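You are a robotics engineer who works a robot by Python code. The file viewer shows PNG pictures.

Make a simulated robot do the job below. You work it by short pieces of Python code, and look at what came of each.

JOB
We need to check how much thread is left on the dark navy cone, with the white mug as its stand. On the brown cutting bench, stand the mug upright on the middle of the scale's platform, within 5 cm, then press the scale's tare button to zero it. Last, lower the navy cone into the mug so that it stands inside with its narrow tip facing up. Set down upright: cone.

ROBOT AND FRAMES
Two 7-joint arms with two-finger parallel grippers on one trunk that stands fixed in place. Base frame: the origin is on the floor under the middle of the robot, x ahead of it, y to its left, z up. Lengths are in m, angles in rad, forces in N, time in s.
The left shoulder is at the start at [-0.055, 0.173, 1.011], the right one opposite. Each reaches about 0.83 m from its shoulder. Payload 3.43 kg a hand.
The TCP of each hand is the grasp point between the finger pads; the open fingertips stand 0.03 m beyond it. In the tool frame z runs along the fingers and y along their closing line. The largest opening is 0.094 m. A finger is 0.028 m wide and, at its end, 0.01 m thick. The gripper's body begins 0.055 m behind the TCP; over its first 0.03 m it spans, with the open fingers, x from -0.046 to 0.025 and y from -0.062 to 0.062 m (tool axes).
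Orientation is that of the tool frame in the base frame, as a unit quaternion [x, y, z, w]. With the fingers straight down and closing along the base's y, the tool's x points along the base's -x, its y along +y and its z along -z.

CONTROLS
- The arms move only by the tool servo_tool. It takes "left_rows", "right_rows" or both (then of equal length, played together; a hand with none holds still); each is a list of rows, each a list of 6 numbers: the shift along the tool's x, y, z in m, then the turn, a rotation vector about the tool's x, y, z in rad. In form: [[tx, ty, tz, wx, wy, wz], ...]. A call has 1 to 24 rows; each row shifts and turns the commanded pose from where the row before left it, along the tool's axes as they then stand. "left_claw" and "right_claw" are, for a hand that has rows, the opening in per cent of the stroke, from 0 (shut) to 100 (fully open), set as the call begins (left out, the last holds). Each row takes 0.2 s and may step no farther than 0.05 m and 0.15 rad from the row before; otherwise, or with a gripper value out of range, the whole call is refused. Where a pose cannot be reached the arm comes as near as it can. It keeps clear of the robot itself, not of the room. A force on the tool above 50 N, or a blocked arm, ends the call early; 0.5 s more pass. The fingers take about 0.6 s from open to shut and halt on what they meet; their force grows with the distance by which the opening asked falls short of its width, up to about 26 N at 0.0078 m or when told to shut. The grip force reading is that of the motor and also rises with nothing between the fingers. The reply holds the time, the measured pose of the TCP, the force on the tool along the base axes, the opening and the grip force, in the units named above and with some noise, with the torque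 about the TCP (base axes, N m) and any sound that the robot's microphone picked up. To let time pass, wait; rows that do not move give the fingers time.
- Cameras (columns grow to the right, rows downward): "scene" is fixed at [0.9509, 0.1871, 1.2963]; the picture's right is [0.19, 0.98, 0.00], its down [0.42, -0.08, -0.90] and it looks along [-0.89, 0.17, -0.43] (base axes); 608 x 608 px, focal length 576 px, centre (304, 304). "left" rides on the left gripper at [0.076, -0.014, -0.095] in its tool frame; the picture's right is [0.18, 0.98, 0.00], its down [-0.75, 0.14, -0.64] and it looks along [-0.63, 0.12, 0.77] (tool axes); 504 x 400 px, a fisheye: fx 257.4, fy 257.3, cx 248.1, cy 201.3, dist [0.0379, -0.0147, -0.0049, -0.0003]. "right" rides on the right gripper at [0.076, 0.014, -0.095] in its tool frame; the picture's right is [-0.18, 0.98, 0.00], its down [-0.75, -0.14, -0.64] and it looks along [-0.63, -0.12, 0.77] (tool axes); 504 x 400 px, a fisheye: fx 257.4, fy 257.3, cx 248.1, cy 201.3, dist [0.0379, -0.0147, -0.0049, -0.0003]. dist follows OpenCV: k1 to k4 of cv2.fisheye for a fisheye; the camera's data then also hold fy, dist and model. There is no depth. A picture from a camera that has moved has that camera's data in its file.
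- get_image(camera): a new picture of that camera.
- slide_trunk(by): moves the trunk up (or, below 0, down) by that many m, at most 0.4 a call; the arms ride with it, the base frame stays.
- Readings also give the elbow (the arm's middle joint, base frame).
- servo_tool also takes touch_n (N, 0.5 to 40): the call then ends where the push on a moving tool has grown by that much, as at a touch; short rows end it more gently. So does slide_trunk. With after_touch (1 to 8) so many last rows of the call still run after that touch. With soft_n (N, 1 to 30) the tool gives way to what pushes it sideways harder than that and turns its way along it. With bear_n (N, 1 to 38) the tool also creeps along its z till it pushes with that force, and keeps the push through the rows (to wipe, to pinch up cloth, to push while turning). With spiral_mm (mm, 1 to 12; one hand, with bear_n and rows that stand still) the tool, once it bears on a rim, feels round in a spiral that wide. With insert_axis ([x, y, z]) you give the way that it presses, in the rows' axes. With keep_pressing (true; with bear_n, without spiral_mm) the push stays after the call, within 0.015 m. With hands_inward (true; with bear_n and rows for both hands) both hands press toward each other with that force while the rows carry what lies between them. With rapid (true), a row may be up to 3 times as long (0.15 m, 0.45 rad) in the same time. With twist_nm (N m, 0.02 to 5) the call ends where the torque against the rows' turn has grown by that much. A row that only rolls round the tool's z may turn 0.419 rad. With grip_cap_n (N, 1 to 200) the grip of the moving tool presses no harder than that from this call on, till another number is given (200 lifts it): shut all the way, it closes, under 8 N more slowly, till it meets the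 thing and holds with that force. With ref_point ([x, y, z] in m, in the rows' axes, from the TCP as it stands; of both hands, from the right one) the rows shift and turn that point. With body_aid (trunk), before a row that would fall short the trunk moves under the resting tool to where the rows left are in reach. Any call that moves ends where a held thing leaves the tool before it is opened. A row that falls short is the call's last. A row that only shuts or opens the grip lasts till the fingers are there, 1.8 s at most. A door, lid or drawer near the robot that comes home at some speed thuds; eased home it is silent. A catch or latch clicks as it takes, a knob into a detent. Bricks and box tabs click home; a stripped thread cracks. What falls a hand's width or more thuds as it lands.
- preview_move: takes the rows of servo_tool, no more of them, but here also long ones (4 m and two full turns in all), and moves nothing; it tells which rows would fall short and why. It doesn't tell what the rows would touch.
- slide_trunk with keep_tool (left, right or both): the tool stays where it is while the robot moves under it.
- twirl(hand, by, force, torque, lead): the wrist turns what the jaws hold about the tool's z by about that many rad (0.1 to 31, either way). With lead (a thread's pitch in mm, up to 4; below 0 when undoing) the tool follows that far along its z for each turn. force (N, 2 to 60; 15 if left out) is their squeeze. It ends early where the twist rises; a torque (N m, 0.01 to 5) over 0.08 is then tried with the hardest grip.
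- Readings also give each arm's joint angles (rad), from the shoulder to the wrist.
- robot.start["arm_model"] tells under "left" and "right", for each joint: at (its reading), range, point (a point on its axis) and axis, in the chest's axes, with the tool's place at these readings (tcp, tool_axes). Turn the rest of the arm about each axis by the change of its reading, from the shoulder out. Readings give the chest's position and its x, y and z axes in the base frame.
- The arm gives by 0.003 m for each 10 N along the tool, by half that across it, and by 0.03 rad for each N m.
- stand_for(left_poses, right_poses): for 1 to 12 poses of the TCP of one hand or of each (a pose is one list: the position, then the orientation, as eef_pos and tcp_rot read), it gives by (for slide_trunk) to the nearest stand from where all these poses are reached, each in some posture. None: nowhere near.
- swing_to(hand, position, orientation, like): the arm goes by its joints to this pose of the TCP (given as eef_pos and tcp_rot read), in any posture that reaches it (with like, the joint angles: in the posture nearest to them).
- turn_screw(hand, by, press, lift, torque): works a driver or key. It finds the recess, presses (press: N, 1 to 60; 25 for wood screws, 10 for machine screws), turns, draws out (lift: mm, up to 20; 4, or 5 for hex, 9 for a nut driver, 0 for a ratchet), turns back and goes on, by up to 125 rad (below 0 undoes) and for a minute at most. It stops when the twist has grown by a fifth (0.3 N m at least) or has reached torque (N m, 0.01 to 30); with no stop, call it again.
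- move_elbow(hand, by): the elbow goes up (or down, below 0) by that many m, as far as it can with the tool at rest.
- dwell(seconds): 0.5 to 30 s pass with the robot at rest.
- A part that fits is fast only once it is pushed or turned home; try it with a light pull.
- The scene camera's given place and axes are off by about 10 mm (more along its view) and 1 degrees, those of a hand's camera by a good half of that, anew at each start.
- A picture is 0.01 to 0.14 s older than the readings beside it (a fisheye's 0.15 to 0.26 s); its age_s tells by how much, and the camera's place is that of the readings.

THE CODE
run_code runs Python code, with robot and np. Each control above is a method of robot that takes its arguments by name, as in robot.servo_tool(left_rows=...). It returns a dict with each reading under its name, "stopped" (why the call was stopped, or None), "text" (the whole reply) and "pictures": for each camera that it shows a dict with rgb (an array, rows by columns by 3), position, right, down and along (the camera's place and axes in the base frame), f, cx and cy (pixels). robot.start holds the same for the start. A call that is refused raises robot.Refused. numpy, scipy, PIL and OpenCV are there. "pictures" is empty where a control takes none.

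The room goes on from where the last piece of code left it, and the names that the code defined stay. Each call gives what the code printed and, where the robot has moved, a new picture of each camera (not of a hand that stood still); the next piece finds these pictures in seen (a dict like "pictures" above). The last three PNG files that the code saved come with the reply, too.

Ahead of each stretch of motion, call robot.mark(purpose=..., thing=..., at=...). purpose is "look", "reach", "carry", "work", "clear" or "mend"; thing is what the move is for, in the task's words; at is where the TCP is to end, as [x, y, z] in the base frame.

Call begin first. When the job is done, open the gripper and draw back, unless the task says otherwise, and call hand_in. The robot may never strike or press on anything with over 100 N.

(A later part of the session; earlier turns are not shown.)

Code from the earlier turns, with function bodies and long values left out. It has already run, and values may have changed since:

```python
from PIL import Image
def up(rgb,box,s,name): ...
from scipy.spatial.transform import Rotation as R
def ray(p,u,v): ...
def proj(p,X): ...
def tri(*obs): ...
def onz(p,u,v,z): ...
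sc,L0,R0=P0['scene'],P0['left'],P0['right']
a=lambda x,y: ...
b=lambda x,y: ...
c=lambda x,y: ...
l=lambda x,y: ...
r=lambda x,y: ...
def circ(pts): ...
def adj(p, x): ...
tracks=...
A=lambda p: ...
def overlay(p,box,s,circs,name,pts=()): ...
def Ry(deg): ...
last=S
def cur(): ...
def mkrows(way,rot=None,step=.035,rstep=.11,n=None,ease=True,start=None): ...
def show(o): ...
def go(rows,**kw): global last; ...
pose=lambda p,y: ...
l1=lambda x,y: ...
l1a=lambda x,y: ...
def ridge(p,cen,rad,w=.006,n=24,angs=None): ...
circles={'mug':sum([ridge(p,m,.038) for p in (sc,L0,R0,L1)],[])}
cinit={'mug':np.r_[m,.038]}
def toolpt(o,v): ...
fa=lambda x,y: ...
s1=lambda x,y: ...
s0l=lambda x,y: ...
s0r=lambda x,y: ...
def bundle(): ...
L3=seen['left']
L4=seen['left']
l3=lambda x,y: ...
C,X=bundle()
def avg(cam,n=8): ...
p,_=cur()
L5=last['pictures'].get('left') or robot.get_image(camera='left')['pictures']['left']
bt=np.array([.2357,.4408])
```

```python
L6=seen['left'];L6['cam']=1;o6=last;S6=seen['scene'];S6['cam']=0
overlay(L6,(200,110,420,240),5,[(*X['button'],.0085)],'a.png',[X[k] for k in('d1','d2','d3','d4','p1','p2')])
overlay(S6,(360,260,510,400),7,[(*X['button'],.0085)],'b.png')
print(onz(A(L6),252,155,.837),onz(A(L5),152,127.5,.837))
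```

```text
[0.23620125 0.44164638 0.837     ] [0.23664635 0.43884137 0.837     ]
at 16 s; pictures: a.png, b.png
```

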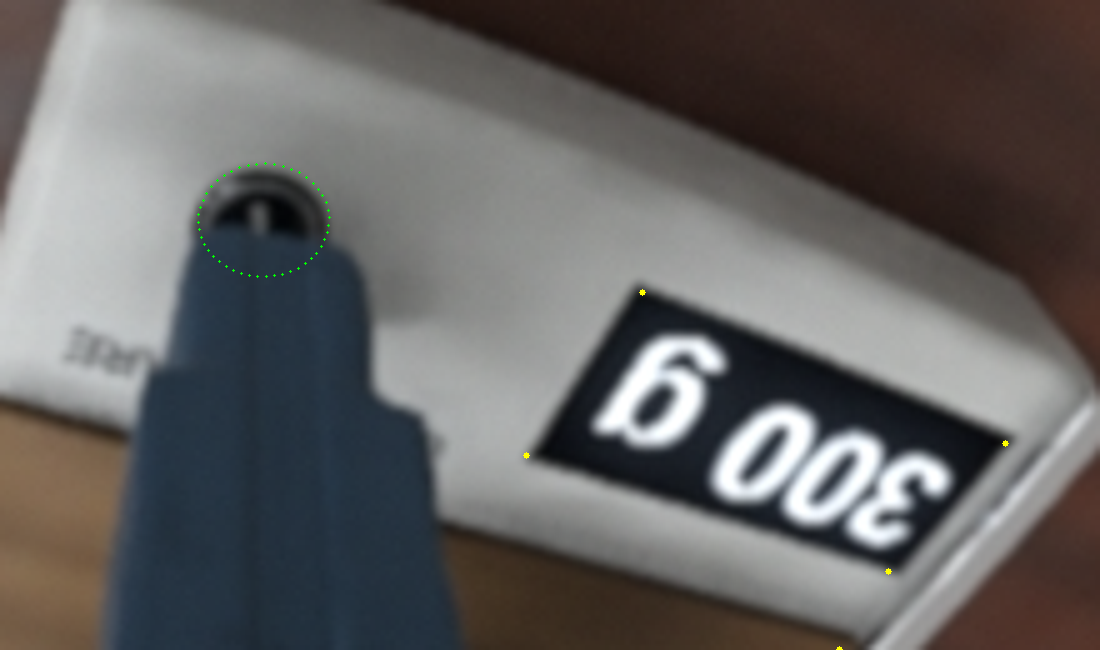

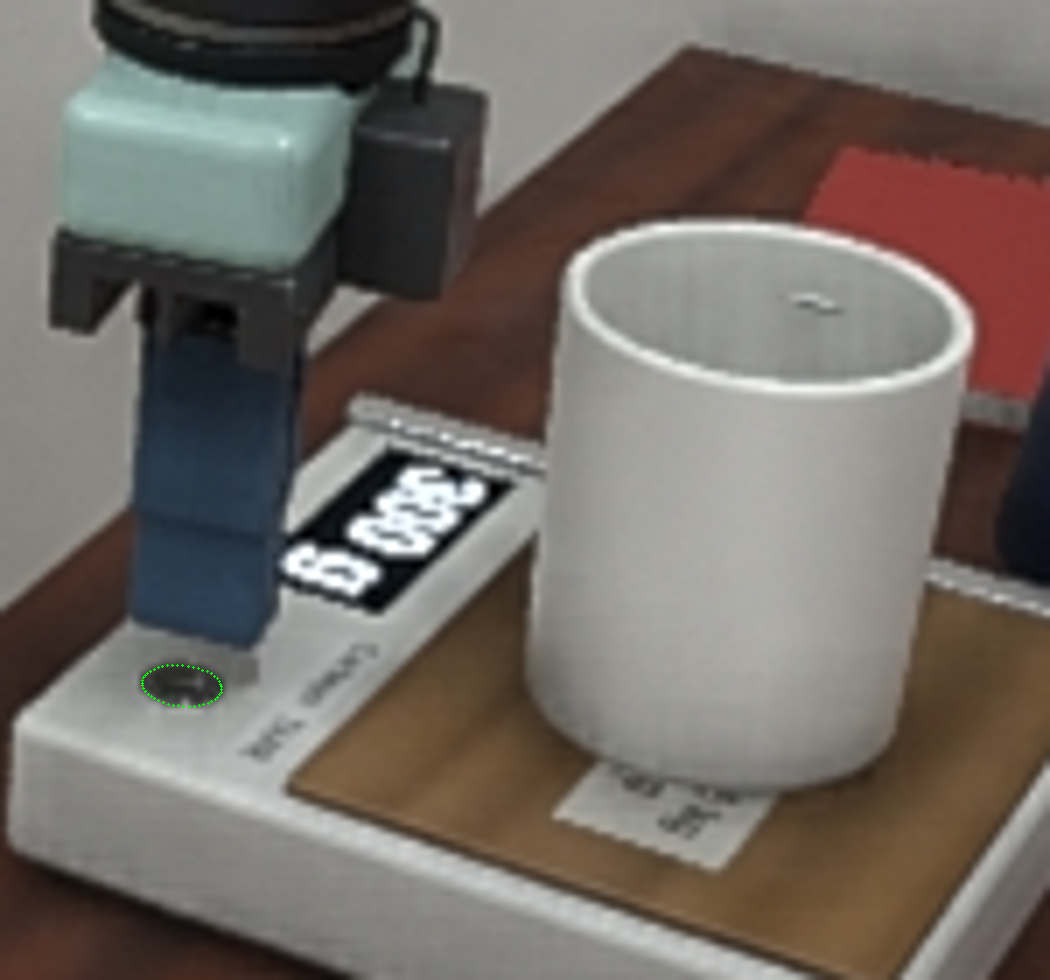

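```python
robot.mark(purpose='work',thing="scale's tare button",at=[.236,.441,.868])
p,r_=cur()
rows=[[*r_.inv().apply(d),0,0,0] for d in [(-.001,-.002,-.005)]*2+[(0,0,-.003)]+[(0,0,-.002)]*7+[(0,0,.008),(0,0,.014)]]
go(rows,touch_n=6,after_touch=2)
```

```text
t: 19.3
left_eef_pos: [0.2356, 0.4387, 0.8942]
left_tcp_rot: [-0.462, 0.887, -0.001, 0.001]
left_contact_force: [-0.4, 0.3, 0.1]
left_wrist_torque: [0.0, -0.02, 0.03]
left_finger_gap: 0.0002
left_gripper_force: 19.8
left_joint angles: [0.426, 0.087, -0.229, 1.972, -0.241, 0.77, 0.433]
left_elbow: [0.0378, 0.3144, 1.2899]
right_eef_pos: [0.2942, 0.0398, 1.145]
right_tcp_rot: [0.0, 1.0, 0.0, 0.0]
right_contact_force: [0.1, -0.3, -1.1]
right_wrist_torque: [-0.01, 0.03, -0.01]
right_finger_gap: 0.0939
right_gripper_force: 0.1
right_joint angles: [-0.686, 0.368, 0.215, 1.332, -0.403, 1.637, 0.88]
right_elbow: [0.099, -0.1772, 1.2959]
left joints allow a turn about the tool's z of: [3.491, -2.618]
a touch in row 7; it went on from row 11
trunk travel left (down, up): [-0.287, 0.049]
chest position: [-0.0836, -0.0006, 1.0153]
chest axes: [[0.9906, 0.0, -0.1368], [0.0, 1.0, 0.0], [0.1368, 0.0, 0.9906]]
heard: click
at 19 s; pictures: scene, left
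```

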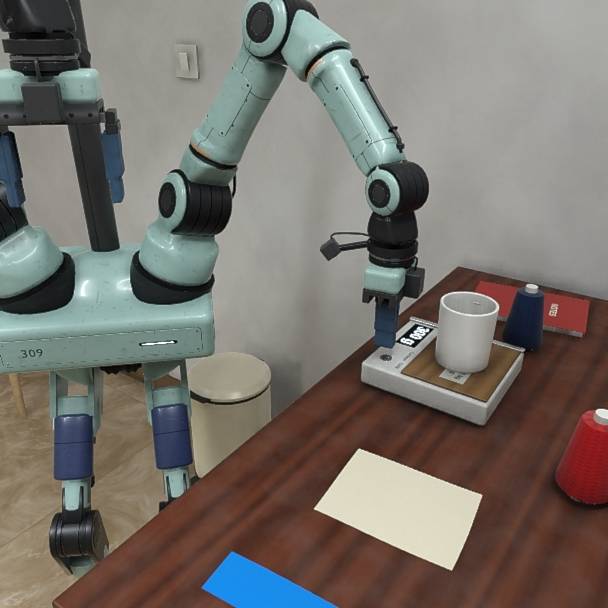

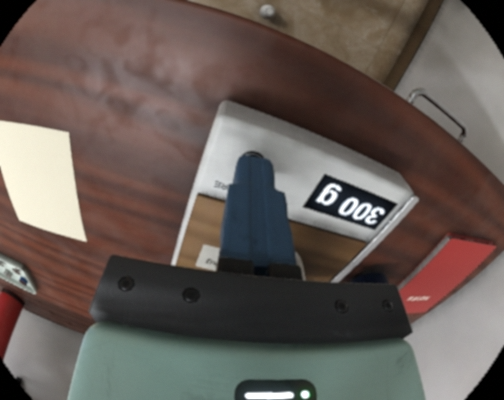

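```python
last=robot.dwell(seconds=1.0);print(last['text'])
p_=robot.get_image(camera='left')['pictures']['left'];up(p_['rgb'],(180,90,440,290),3,'a.png')
```

```text
t: 20.3
left_eef_pos: [0.2344, 0.4382, 0.894]
left_tcp_rot: [-0.462, 0.887, -0.001, 0.001]
left_contact_force: [0.4, 0.4, -0.1]
left_mean force: [-0.3, -0.01, -0.13]
left_wrist_torque: [-0.06, 0.0, 0.02]
left_finger_gap: 0.0002
left_gripper_force: 20.2
left_joint angles: [0.426, 0.089, -0.229, 1.974, -0.241, 0.768, 0.433]
left_elbow: [0.0378, 0.3144, 1.2899]
right_eef_pos: [0.2942, 0.0398, 1.1451]
right_tcp_rot: [0.0, 1.0, 0.0, 0.0]
right_contact_force: [-0.3, -0.1, -0.6]
right_mean force: [0.0, 0.03, -0.2]
right_wrist_torque: [-0.01, -0.02, -0.01]
right_finger_gap: 0.0939
right_gripper_force: 0.1
right_joint angles: [-0.686, 0.368, 0.215, 1.332, -0.403, 1.637, 0.88]
right_elbow: [0.099, -0.1772, 1.2959]
trunk travel left (down, up): [-0.287, 0.049]
chest position: [-0.0836, -0.0006, 1.0153]
chest axes: [[0.9906, 0.0, -0.1368], [0.0, 1.0, 0.0], [0.1368, 0.0, 0.9906]]
at 20 s; pictures: scene, a.png
```

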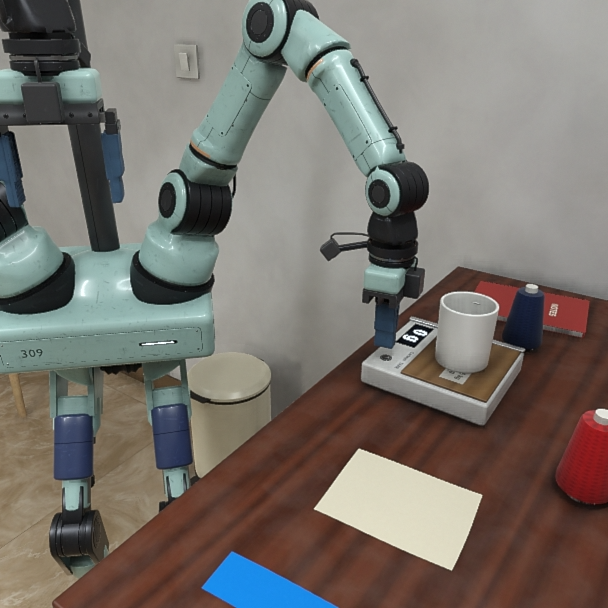

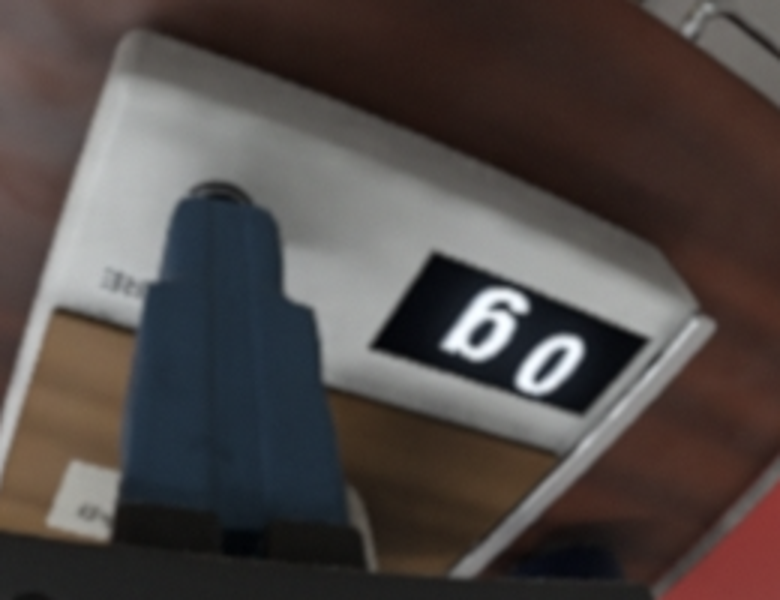

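```python
l6=lambda x,y:(L6,200+x/5-.5,110+y/5-.5)
l5=lambda x,y:(L5,x/2-.5,y/2-.5)
for k,o_ in (('d1',l6(640,284)),('d2',l6(532,457)),('d3',l6(1010,442)),('d4',l6(897,574)),('d1',l5(297,163)),('d2',l5(358,174)),('d3',l5(320,13)),('d4',l5(390,21)),('button',l5(305,256)),('pa1',l5(366,432)),('pa2',l5(365,521)),('pa3',l5(527,544)),('pa4',l5(561,461))):tracks[k].append(o_)
m2=np.array([.2705,.5455,.939])
circles['mug2']=ridge(L5,m2,.038)+ridge(S6,m2,.038);cinit['mug2']=np.r_[m2,.038]
fixz={'button':.8405}
C,X=bundle()
def Rl(yaw,lean):return Ry(yaw)*R.from_euler('y',-lean,degrees=True)
print(Rl(60,20).apply([0,0,1]))
for lean in (15,20,25,30):
    q=Rl(60,lean).as_quat()
    print(lean,[robot.stand_for(left_poses=[[*p,*q]])['by'] for p in ((.167,.701,.92),(.167,.701,1.0),(.167,.701,1.05),(.167,.701,1.085),(.19,.665,1.085),(.268,.54,1.085),(.268,.54,.97))])
```

```text
cost 69.46419172130751 357 finger [0.01325376 0.02816808]
[[-0.0066  0.0012  0.0035 -0.0093 -0.0018 -0.0057]
 [-0.002  -0.0068 -0.0081 -0.0046  0.0039 -0.01  ]
 [-0.0021  0.0012  0.0003 -0.0007  0.0005 -0.0066]]
[[ 0.0003  0.0003  0.0003 -0.0012  0.0006  0.001 ]
 [-0.0005  0.0003 -0.     -0.0007 -0.0009 -0.0008]
 [ 0.0003 -0.0004  0.      0.001  -0.0008  0.0015]
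 [-0.0007  0.0002 -0.0011 -0.0005  0.001  -0.0034]
 [-0.0001  0.0002  0.0001 -0.0002 -0.0005  0.0002]]
button [0.2355 0.4403 0.84  ] [0.0007 0.0008 0.0009] [0.3, 1.1, 0.6, 1.3, 0.9]
conetop [0.1698 0.7049 0.9083] [0.0019 0.002  0.0019] [0.4, 1.1]
p1 [0.282  0.4477 0.843 ] [0.0011 0.001  0.0014] [0.7, 1.3, 0.5]
p2 [0.1721 0.5575 0.8433] [0.0015 0.0013 0.0014] [0.6, 1.1]
p3 [0.3704 0.5357 0.8432] [0.0013 0.0012 0.0014] [0.5, 1.3]
l1 [0.3046 0.496  0.8439] [0.0011 0.0011 0.0014] [0.7, 0.6, 0.5]
l2 [0.2546 0.5462 0.8437] [0.0013 0.0012 0.0014] [0.3, 0.7]
l3 [0.2796 0.571  0.8441] [0.0015 0.0013 0.0014] [0.7, 0.2]
l4 [0.3297 0.5207 0.8439] [0.0012 0.0011 0.0014] [0.5, 0.5, 0.4]
pa1 [0.3839 0.3594 0.7994] [0.0009 0.0008 0.0014] [1.4, 1.1, 1.0, 0.7]
pa2 [0.4745 0.2817 0.7997] [0.001  0.0009 0.0014] [0.7, 0.7, 0.2, 0.6, 1.0]
pa3 [0.579  0.4028 0.8004] [0.001  0.0011 0.0014] [0.5, 0.5, 1.0, 1.4, 0.9]
pa4 [0.488  0.4798 0.7996] [0.001  0.001  0.0014] [0.4, 0.3, 0.2, 1.5, 0.5]
corner [0.5419 0.0156 0.7981] [0.0014 0.0012 0.0015] [0.6, 0.6, 2.4, 1.6]
d1 [0.1918 0.4695 0.8399] [0.0007 0.0007 0.0013] [0.6, 0.4, 1.2, 0.7, 1.1]
d2 [0.2147 0.4928 0.84  ] [0.0007 0.0007 0.0013] [0.6, 1.1, 1.4, 0.6, 1.0]
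d3 [0.1377 0.523  0.8396] [0.0009 0.0008 0.0013] [0.8, 0.1, 1.3, 0.4, 1.3]
d4 [0.1602 0.5468 0.8388] [0.0008 0.0008 0.0014] [0.2, 1.4, 1.3, 0.7, 0.6]
['mug', 'mug2'] [[0.349  0.2525 0.8951 0.0377]
 [0.2716 0.544  0.9399 0.0381]] [0.0006 0.0005 0.0012 0.0002 0.0007 0.0006 0.0012 0.0002]
[ 0.17101007  0.29619813 -0.93969262]
15 [0.0, 0.0, 0.0, 0.0, 0.0, 0.0, 0.0]
20 [0.0, 0.0, 0.0, 0.0, 0.0, 0.0, 0.0]
25 [0.0, 0.0, 0.0, 0.0, 0.0, 0.0, 0.0]
30 [0.0, 0.0, 0.0, 0.0, 0.0, 0.0, 0.0]
at 20 s; pictures: scene
```

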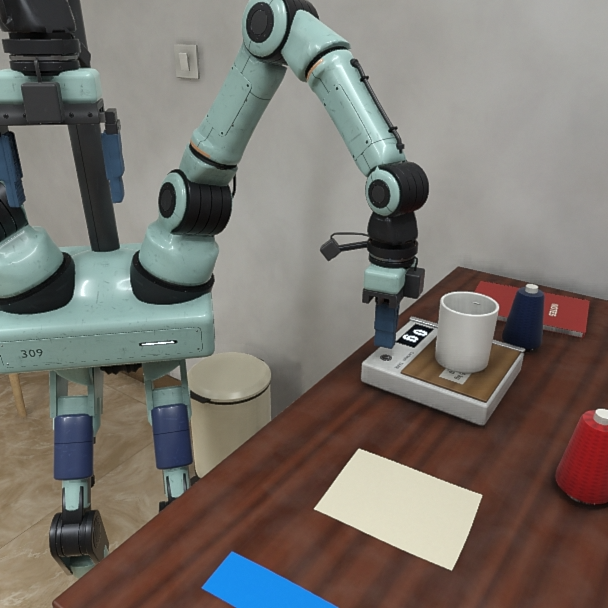

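```python
RG=Rl(60,17)
ct=X['conetop']
G=np.array([ct[0],ct[1],.8885])-RG.apply([.003,0,.029]);print(G)
pre=G-RG.apply([0,0,.05])
robot.mark(purpose='reach',thing='dark navy cone',at=[float(v) for v in G])
rows=mkrows([(.218,.432,1.025),pre-RG.apply([0,0,.06]),pre],RG,step=.036)
print(len(rows),robot.preview_move(left_rows=rows)['text'])
def trace(rows):
    p,r_=cur();out=[]
    for w in rows:
        p=p+r_.apply(w[:3]);r_=r_*R.from_rotvec(w[3:]);out.append(p)
    return np.array(out)
print(trace(rows).round(3))
go(rows,left_claw=72)
```

```text
[0.1670369  0.70004971 0.91710995]
15 every row is in reach
[[0.233 0.438 0.907]
 [0.23  0.437 0.926]
 [0.227 0.436 0.949]
 [0.223 0.438 0.976]
 [0.216 0.452 1.001]
 [0.206 0.479 1.015]
 [0.196 0.51  1.022]
 [0.187 0.543 1.024]
 [0.178 0.575 1.023]
 [0.17  0.606 1.021]
 [0.163 0.635 1.018]
 [0.157 0.66  1.01 ]
 [0.156 0.677 0.995]
 [0.158 0.684 0.978]
 [0.16  0.687 0.965]]
t: 23.8
left_eef_pos: [0.1581, 0.688, 0.9632]
left_tcp_rot: [-0.495, 0.857, 0.07, 0.128]
left_contact_force: [0.7, 0.1, -0.3]
left_wrist_torque: [0.0, 0.02, -0.01]
left_finger_gap: 0.068
left_gripper_force: 0.1
left_joint angles: [0.744, 0.265, -0.55, 1.403, 0.286, 0.86, -0.33]
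left_elbow: [0.0496, 0.3623, 1.2518]
right_eef_pos: [0.2943, 0.0398, 1.1451]
right_tcp_rot: [0.0, 1.0, 0.0, 0.0]
right_contact_force: [0.1, 0.2, 0.1]
right_wrist_torque: [0.0, -0.02, 0.02]
right_finger_gap: 0.0939
right_gripper_force: 0.1
right_joint angles: [-0.686, 0.368, 0.215, 1.332, -0.403, 1.637, 0.88]
right_elbow: [0.099, -0.1772, 1.2959]
left joints allow a turn about the tool's z of: [2.793, -3.665]
trunk travel left (down, up): [-0.287, 0.049]
chest position: [-0.0836, -0.0006, 1.0153]
chest axes: [[0.9906, 0.0, -0.1369], [0.0, 1.0, 0.0], [0.1369, 0.0, 0.9906]]
at 24 s; pictures: scene, left
```

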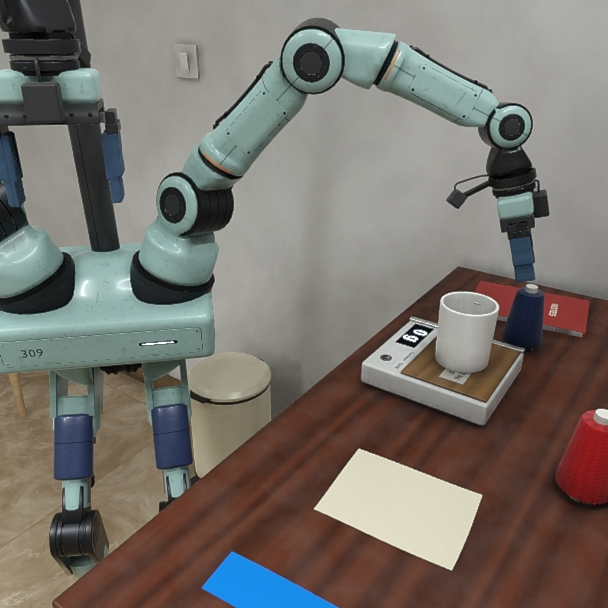

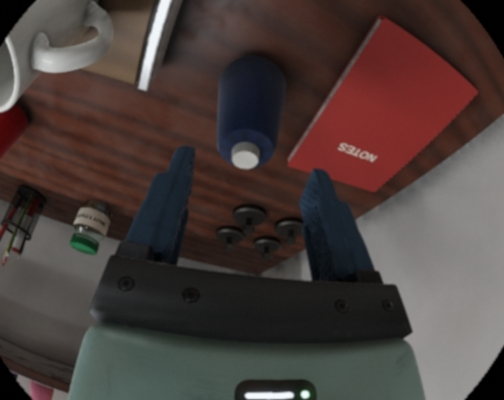

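```python
L7=seen['left'];L7['cam']=1;o7=last;S7=seen['scene'];S7['cam']=0
def bright(p,g=.6):
    q=dict(p);q['rgb']=(255*(p['rgb']/255.)**g).astype(np.uint8);return q
cc=[(*ct,.0095),(*ct[:2],ct[2]-.01,.0205),(*ct[:2],.808,.032)]
overlay(bright(L7),(200,40,305,185),7,cc,'a.png')
overlay(S7,(490,230,560,360),8,cc,'b.png',[toolpt(o7,[x,y,.029]) for x in(-.0133,.0133) for y in (-.042,.034)])
overlay(L7,(0,0,170,130),6,[(*X['mug2'][:3],.038)],'c.png')
print(tri((A(L7),245,157.5),(A(sc),*tracks['conetop'][0][1:])))
```

```text
(array([0.1715, 0.7033, 0.9089]), [0.001, 0.001])
at 24 s; pictures: a.png, b.png, c.png
```

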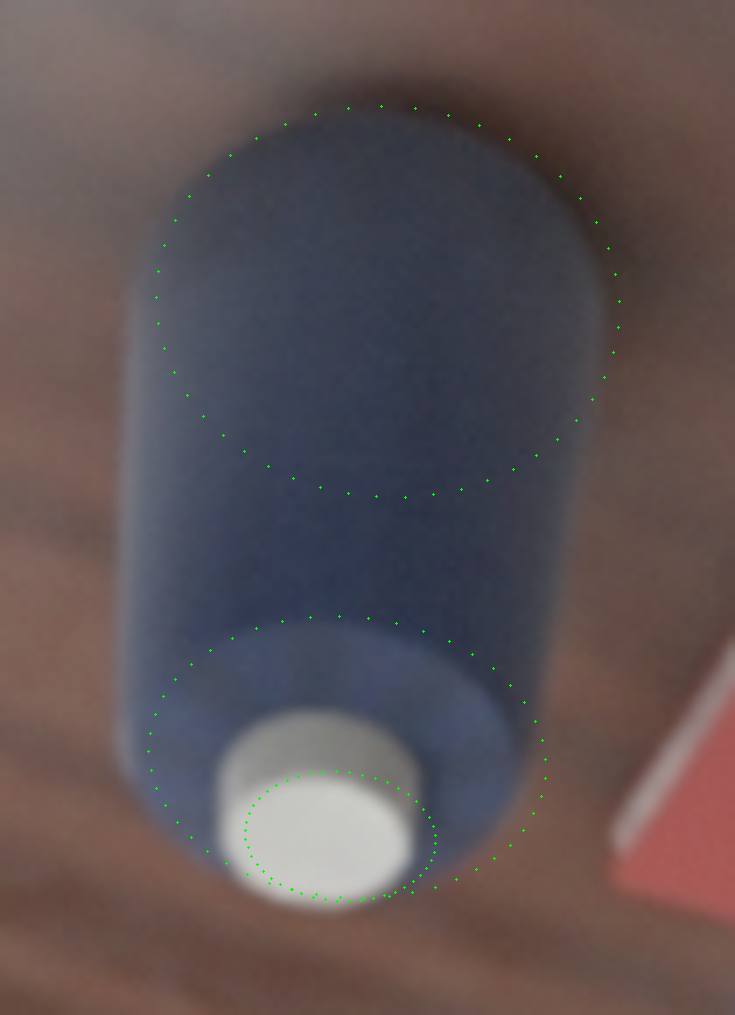

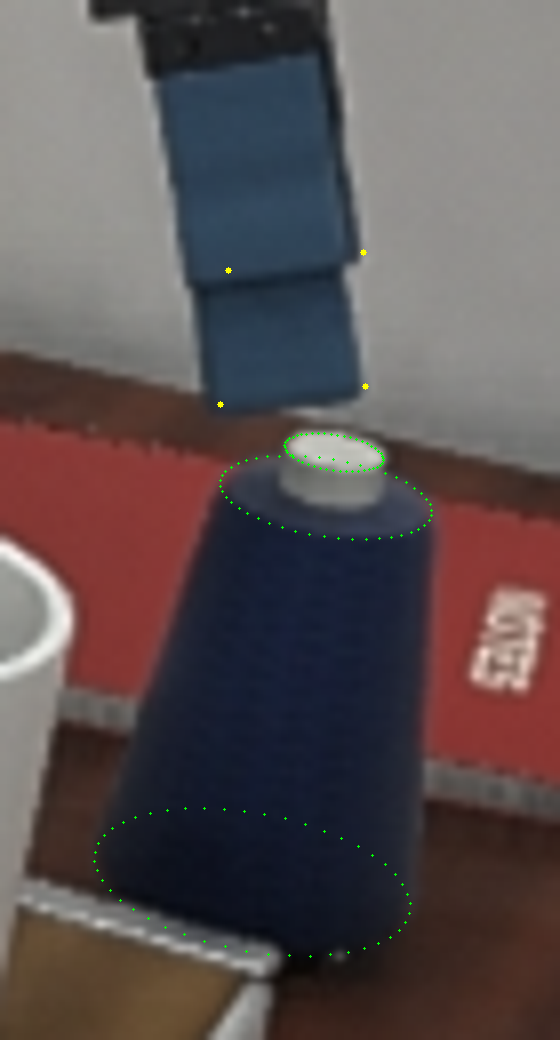

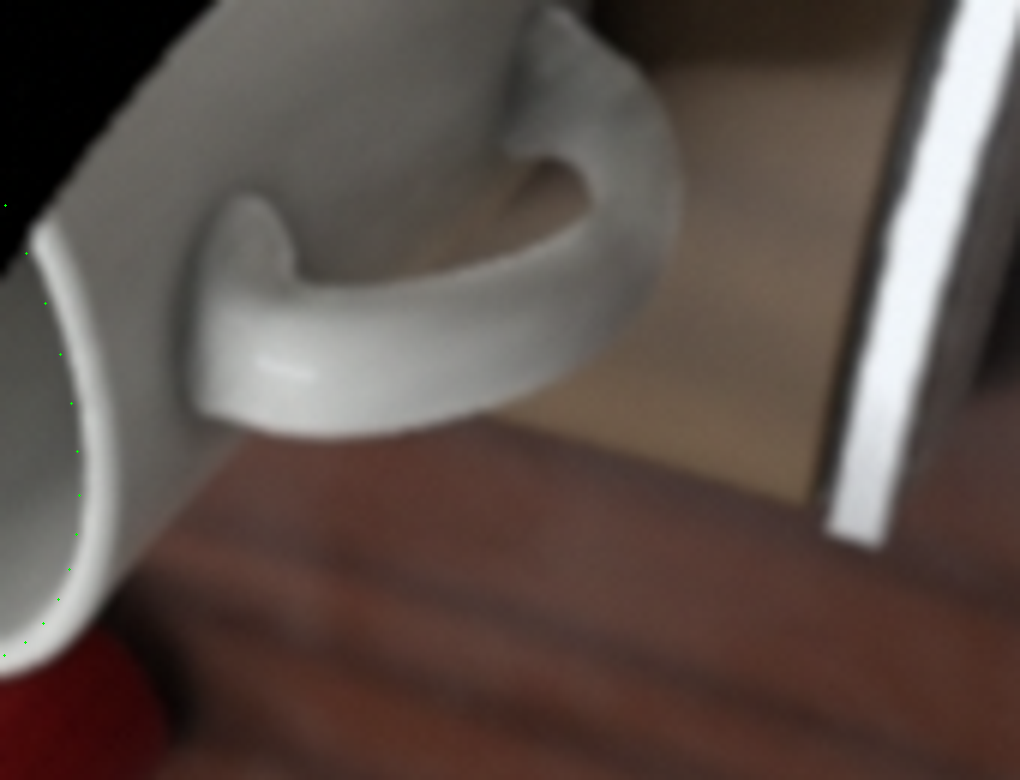

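```python
cone=np.array([.1722,.7038])
G=np.array([*cone,.888])-RG.apply([.002,0,.029]);print(G)
robot.mark(purpose='reach',thing='dark navy cone',at=[float(v) for v in G])
go(mkrows([G],RG,step=.013))
print(cur()[0]-G)
```

```text
[0.16891692 0.69811353 0.91631758]
t: 25.3
left_eef_pos: [0.1713, 0.6993, 0.9177]
left_tcp_rot: [-0.495, 0.856, 0.076, 0.127]
left_contact_force: [-0.8, 0.8, 0.9]
left_wrist_torque: [-0.02, 0.02, 0.01]
left_finger_gap: 0.068
left_gripper_force: 0.1
left_joint angles: [0.771, 0.372, -0.525, 1.388, 0.339, 0.775, -0.351]
left_elbow: [0.068, 0.3791, 1.2285]
right_eef_pos: [0.2942, 0.0398, 1.1451]
right_tcp_rot: [0.0, 1.0, 0.0, 0.0]
right_contact_force: [-0.4, 0.8, 0.0]
right_wrist_torque: [-0.04, 0.0, -0.01]
right_finger_gap: 0.0939
right_gripper_force: 0.1
right_joint angles: [-0.686, 0.368, 0.215, 1.332, -0.403, 1.637, 0.88]
right_elbow: [0.099, -0.1772, 1.2959]
left joints allow a turn about the tool's z of: [2.967, -3.665]
trunk travel left (down, up): [-0.287, 0.049]
chest position: [-0.0836, -0.0006, 1.0153]
chest axes: [[0.9906, 0.0, -0.1368], [0.0, 1.0, 0.0], [0.1368, 0.0, 0.9906]]
[0.00238308 0.00118647 0.00138242]
at 25 s; pictures: scene, left
```

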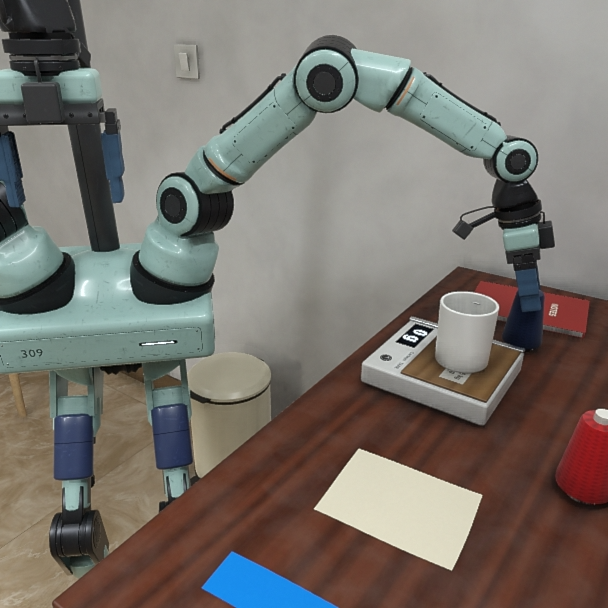

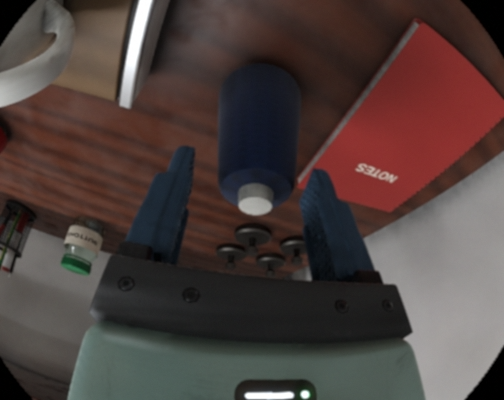

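```python
L8=seen['left'];L8['cam']=1;o8=last;S8=seen['scene'];S8['cam']=0
def blob(p,u,v,w=24,th=165):
    g=p['rgb'][v-w:v+w,u-w:u+w].astype(float).mean(2);mk=g>th;ys,xs=np.nonzero(mk);return xs.mean()+u-w,ys.mean()+v-w,mk.sum()
b7=blob(L7,245,158);b8=blob(L8,255,205);print(b7,b8)
T=tri((A(L7),*b7[:2]),(A(L8),*b8[:2]),(A(sc),*tracks['conetop'][0][1:]));print(T,onz(A(L8),*b8[:2],.909),onz(A(L7),*b7[:2],.909))
p,r_=cur();c8=onz(A(L8),*b8[:2],.909)
print('axis at .888 in tool',r_.inv().apply([c8[0]-p[0],c8[1]-p[1],.888-p[2]]))
cc=[(*c8,.0095),(*c8[:2],.899,.0205),(*c8[:2],.808,.0325)]
overlay(bright(L8),(160,50,350,230),5,cc,'a.png',[toolpt(o8,[x,y,.029]) for x in(-.0133,.0133) for y in (-.034,.034)])
overlay(bright(S8),(490,250,560,360),9,cc,'b.png',[toolpt(o8,[x,y,.029]) for x in(-.0133,.0133) for y in (-.042,)])
```

```text
(np.float64(245.82027649769583), np.float64(160.04147465437788), np.int64(217)) (np.float64(249.1988950276243), np.float64(206.86187845303868), np.int64(181))
(array([0.1728, 0.7033, 0.9106]), [0.002, 0.002, 0.0004]) [0.17602742 0.70716058 0.909     ] [0.17133263 0.70442877 0.909     ]
axis at .888 in tool [-7.42067367e-05 -3.12635600e-04  3.10825353e-02]
at 25 s; pictures: a.png, b.png
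```

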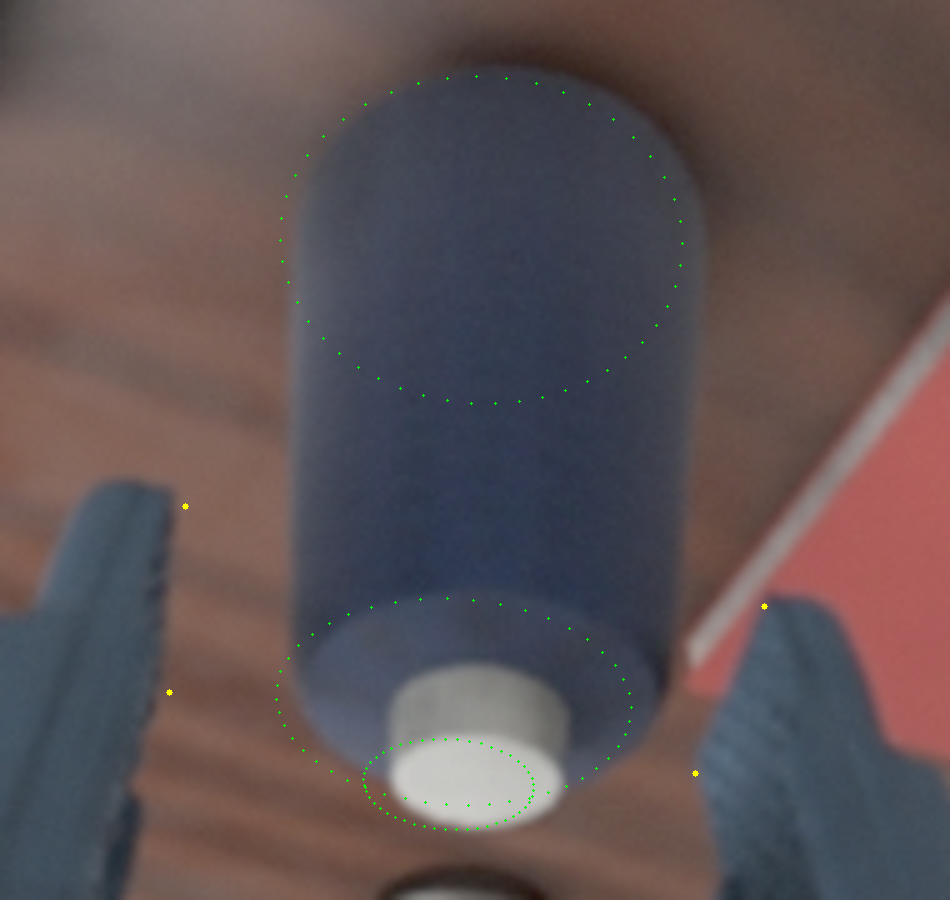

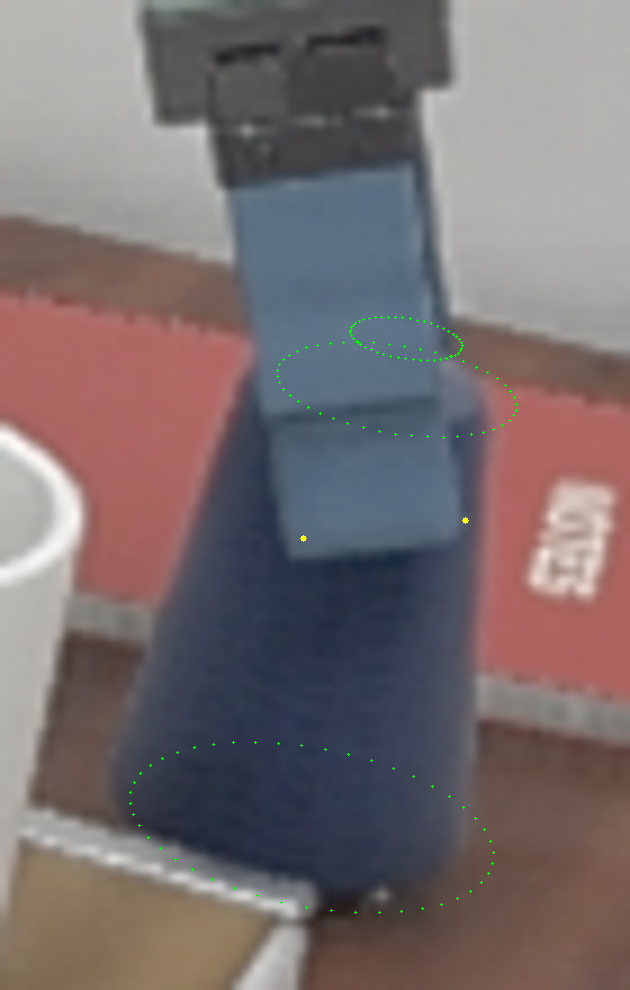

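```python
go([[0,.0025,0,0,0,0]]+[[0]*6]*4,left_claw=0,grip_cap_n=16)
```

```text
t: 26.4
left_eef_pos: [0.1695, 0.7001, 0.9155]
left_tcp_rot: [-0.495, 0.856, 0.076, 0.127]
left_contact_force: [-1.2, 0.5, 1.0]
left_mean force: [-0.15, 0.22, 0.23]
left_wrist_torque: [0.06, 0.0, 0.0]
left_finger_gap: 0.0436
left_gripper_force: 14.8
left_joint angles: [0.777, 0.372, -0.524, 1.388, 0.342, 0.775, -0.356]
left_elbow: [0.0674, 0.3775, 1.2304]
right_eef_pos: [0.2942, 0.0398, 1.145]
right_tcp_rot: [0.0, 1.0, 0.0, 0.0]
right_contact_force: [-0.6, 0.8, -0.1]
right_mean force: [0.18, -0.05, -0.05]
right_wrist_torque: [-0.01, 0.02, 0.03]
right_finger_gap: 0.0939
right_gripper_force: 0.0
right_joint angles: [-0.686, 0.368, 0.215, 1.332, -0.403, 1.637, 0.88]
right_elbow: [0.099, -0.1772, 1.2959]
left joints allow a turn about the tool's z of: [2.967, -3.84]
trunk travel left (down, up): [-0.287, 0.049]
chest position: [-0.0837, -0.0006, 1.0153]
chest axes: [[0.9906, 0.0, -0.1368], [0.0, 1.0, 0.0], [0.1368, 0.0, 0.9906]]
at 26 s; pictures: scene, left
```

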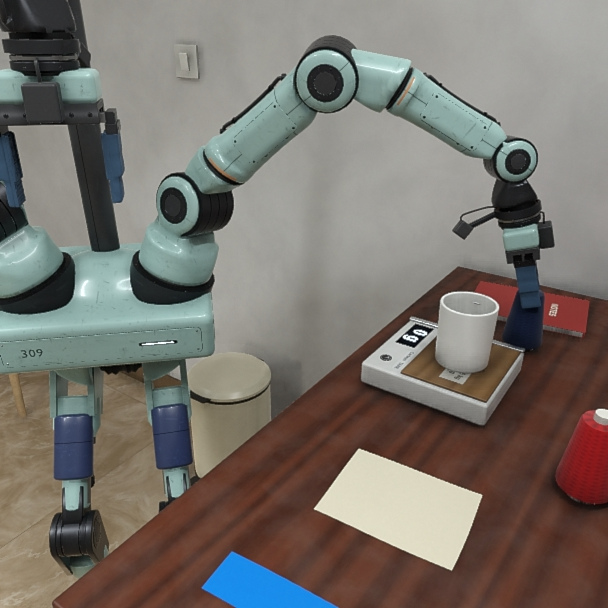

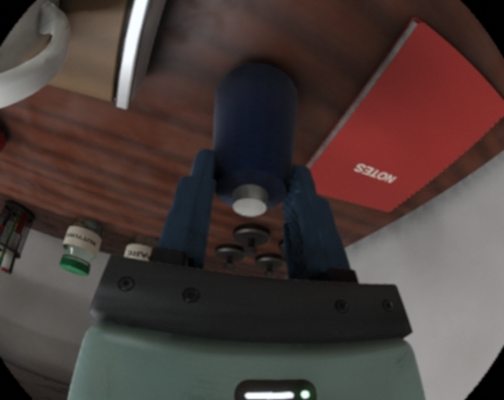

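```python
L9=seen['left'];L9['cam']=1;o9=last
tx,ty=.2686,.5400
robot.mark(purpose='carry',thing='dark navy cone',at=[tx,ty,.966])
rows=mkrows([(.171,.698,1.04),(.185,.675,1.098),(tx,ty,1.098),(tx,ty,1.072)],RG,step=.026)
pv=robot.preview_move(left_rows=rows)['text'];print(len(rows),pv);print(trace(rows).round(3))
if pv.startswith('every row'):go(rows)
```

```text
18 every row is in reach
[[0.17  0.7   0.925]
 [0.17  0.7   0.938]
 [0.17  0.699 0.955]
 [0.17  0.699 0.973]
 [0.171 0.698 0.995]
 [0.172 0.697 1.017]
 [0.173 0.694 1.041]
 [0.177 0.688 1.065]
 [0.185 0.675 1.084]
 [0.198 0.654 1.093]
 [0.211 0.633 1.097]
 [0.223 0.613 1.098]
 [0.235 0.594 1.098]
 [0.246 0.576 1.097]
 [0.256 0.56  1.095]
 [0.265 0.546 1.092]
 [0.269 0.54  1.082]
 [0.269 0.54  1.072]]
t: 30.7
left_eef_pos: [0.2657, 0.541, 1.0737]
left_tcp_rot: [-0.495, 0.856, 0.074, 0.13]
left_contact_force: [-0.1, -0.4, -2.5]
left_wrist_torque: [-0.02, 0.03, -0.03]
left_finger_gap: 0.0432
left_gripper_force: 14.1
left_joint angles: [0.293, -0.037, -0.347, 1.518, -0.339, 1.063, 0.445]
left_elbow: [0.0025, 0.3021, 1.3026]
right_eef_pos: [0.2943, 0.0398, 1.145]
right_tcp_rot: [0.0, 1.0, 0.0, 0.0]
right_contact_force: [0.0, 0.6, -0.1]
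right_wrist_torque: [-0.01, -0.03, 0.0]
right_finger_gap: 0.0939
right_gripper_force: 0.0
right_joint angles: [-0.686, 0.368, 0.215, 1.332, -0.403, 1.637, 0.88]
right_elbow: [0.099, -0.1772, 1.2959]
left joints allow a turn about the tool's z of: [3.316, -2.443]
trunk travel left (down, up): [-0.287, 0.049]
chest position: [-0.0836, -0.0006, 1.0153]
chest axes: [[0.9906, 0.0, -0.1369], [0.0, 1.0, 0.0], [0.1369, 0.0, 0.9906]]
at 31 s; pictures: scene, left
```

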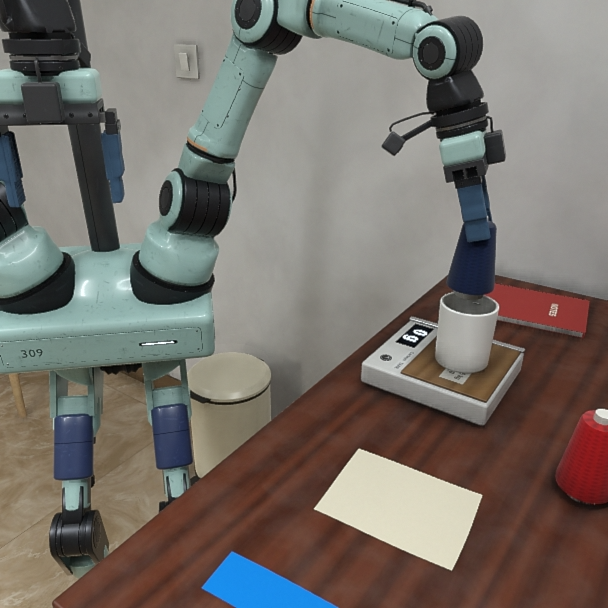

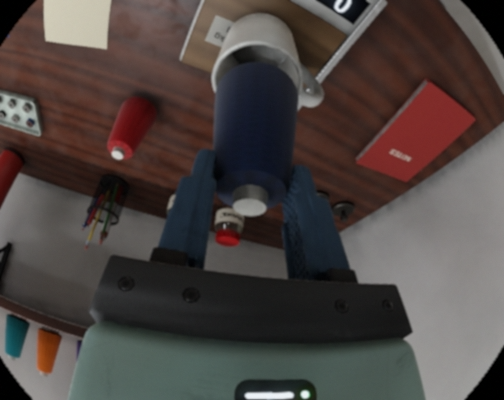

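```python
La=seen['left'];La['cam']=1;oa=last;Sa=seen['scene'];Sa['cam']=0
p9=np.array(o9['left_eef_pos']);r9=R.from_quat(o9['left_tcp_rot'])
ax=lambda o,z:toolpt(o,r9.inv().apply(np.array([.1728,.7045,z])-p9))
m2=X['mug2'][:3]
def cs(o):return [(*ax(o,.909),.0095),(*ax(o,.899),.0205),(*ax(o,.808),.0325),(*m2,.038)]
print(ax(oa,.808),m2)
overlay(bright(La,.75),(195,5,330,125),8,cs(oa),'a.png')
overlay(bright(Sa,.75),(425,205,515,330),8,cs(oa),'b.png')
```

```text
[0.26976918 0.54534764 0.96622424] [0.27161125 0.54397078 0.93988608]
at 31 s; pictures: a.png, b.png
```

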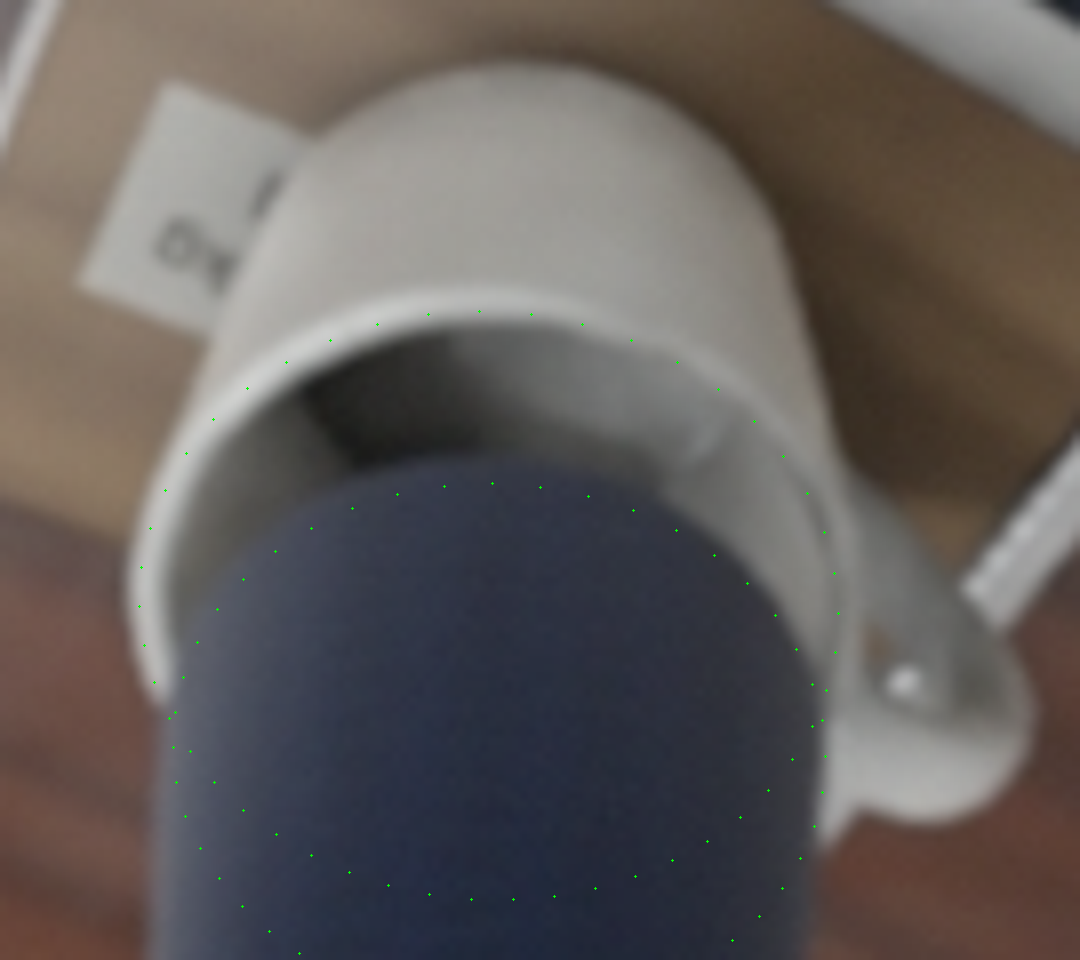

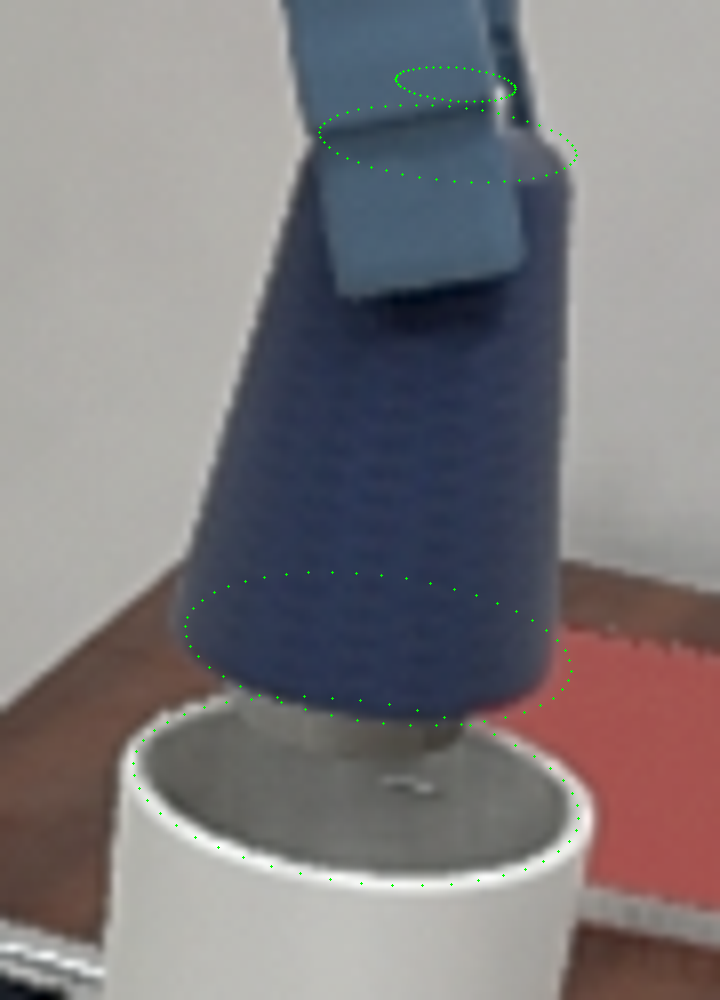

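```python
cmd=np.array([.2686,.5400,1.072]);_,r_=cur()
rows=mkrows([(.2679,.5425,1.064),(.2679,.5425,1.056),(.2679,.5425,1.038)],n=8,ease=False,start=(cmd,r_))
go(rows,touch_n=2.5)
Lb=robot.get_image(camera='left')['pictures']['left'];Lb['cam']=1;Sb=robot.get_image(camera='scene')['pictures']['scene'];Sb['cam']=0
overlay(bright(Lb,.75),(195,5,330,135),7,cs(last),'a.png')
overlay(bright(Sb,.75),(395,225,515,355),7,cs(last),'b.png')
```

```text
t: 32.8
left_eef_pos: [0.2676, 0.5421, 1.0406]
left_tcp_rot: [-0.495, 0.856, 0.074, 0.129]
left_contact_force: [-0.8, 0.2, -0.9]
left_wrist_torque: [-0.02, -0.01, -0.02]
left_finger_gap: 0.0432
left_gripper_force: 14.2
left_joint angles: [0.311, -0.012, -0.365, 1.593, -0.33, 0.96, 0.445]
left_elbow: [0.0093, 0.3054, 1.3026]
right_eef_pos: [0.2943, 0.0399, 1.145]
right_tcp_rot: [0.0, 1.0, 0.0, 0.0]
right_contact_force: [-0.4, -0.5, -0.3]
right_wrist_torque: [0.01, 0.04, 0.0]
right_finger_gap: 0.0939
right_gripper_force: 0.2
right_joint angles: [-0.686, 0.368, 0.215, 1.332, -0.403, 1.637, 0.88]
right_elbow: [0.099, -0.1772, 1.2959]
left joints allow a turn about the tool's z of: [3.316, -2.443]
trunk travel left (down, up): [-0.287, 0.049]
chest position: [-0.0836, -0.0005, 1.0153]
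chest axes: [[0.9906, 0.0, -0.1369], [0.0, 1.0, -0.0001], [0.1369, 0.0001, 0.9906]]
at 33 s; pictures: scene, left, a.png, b.png
```

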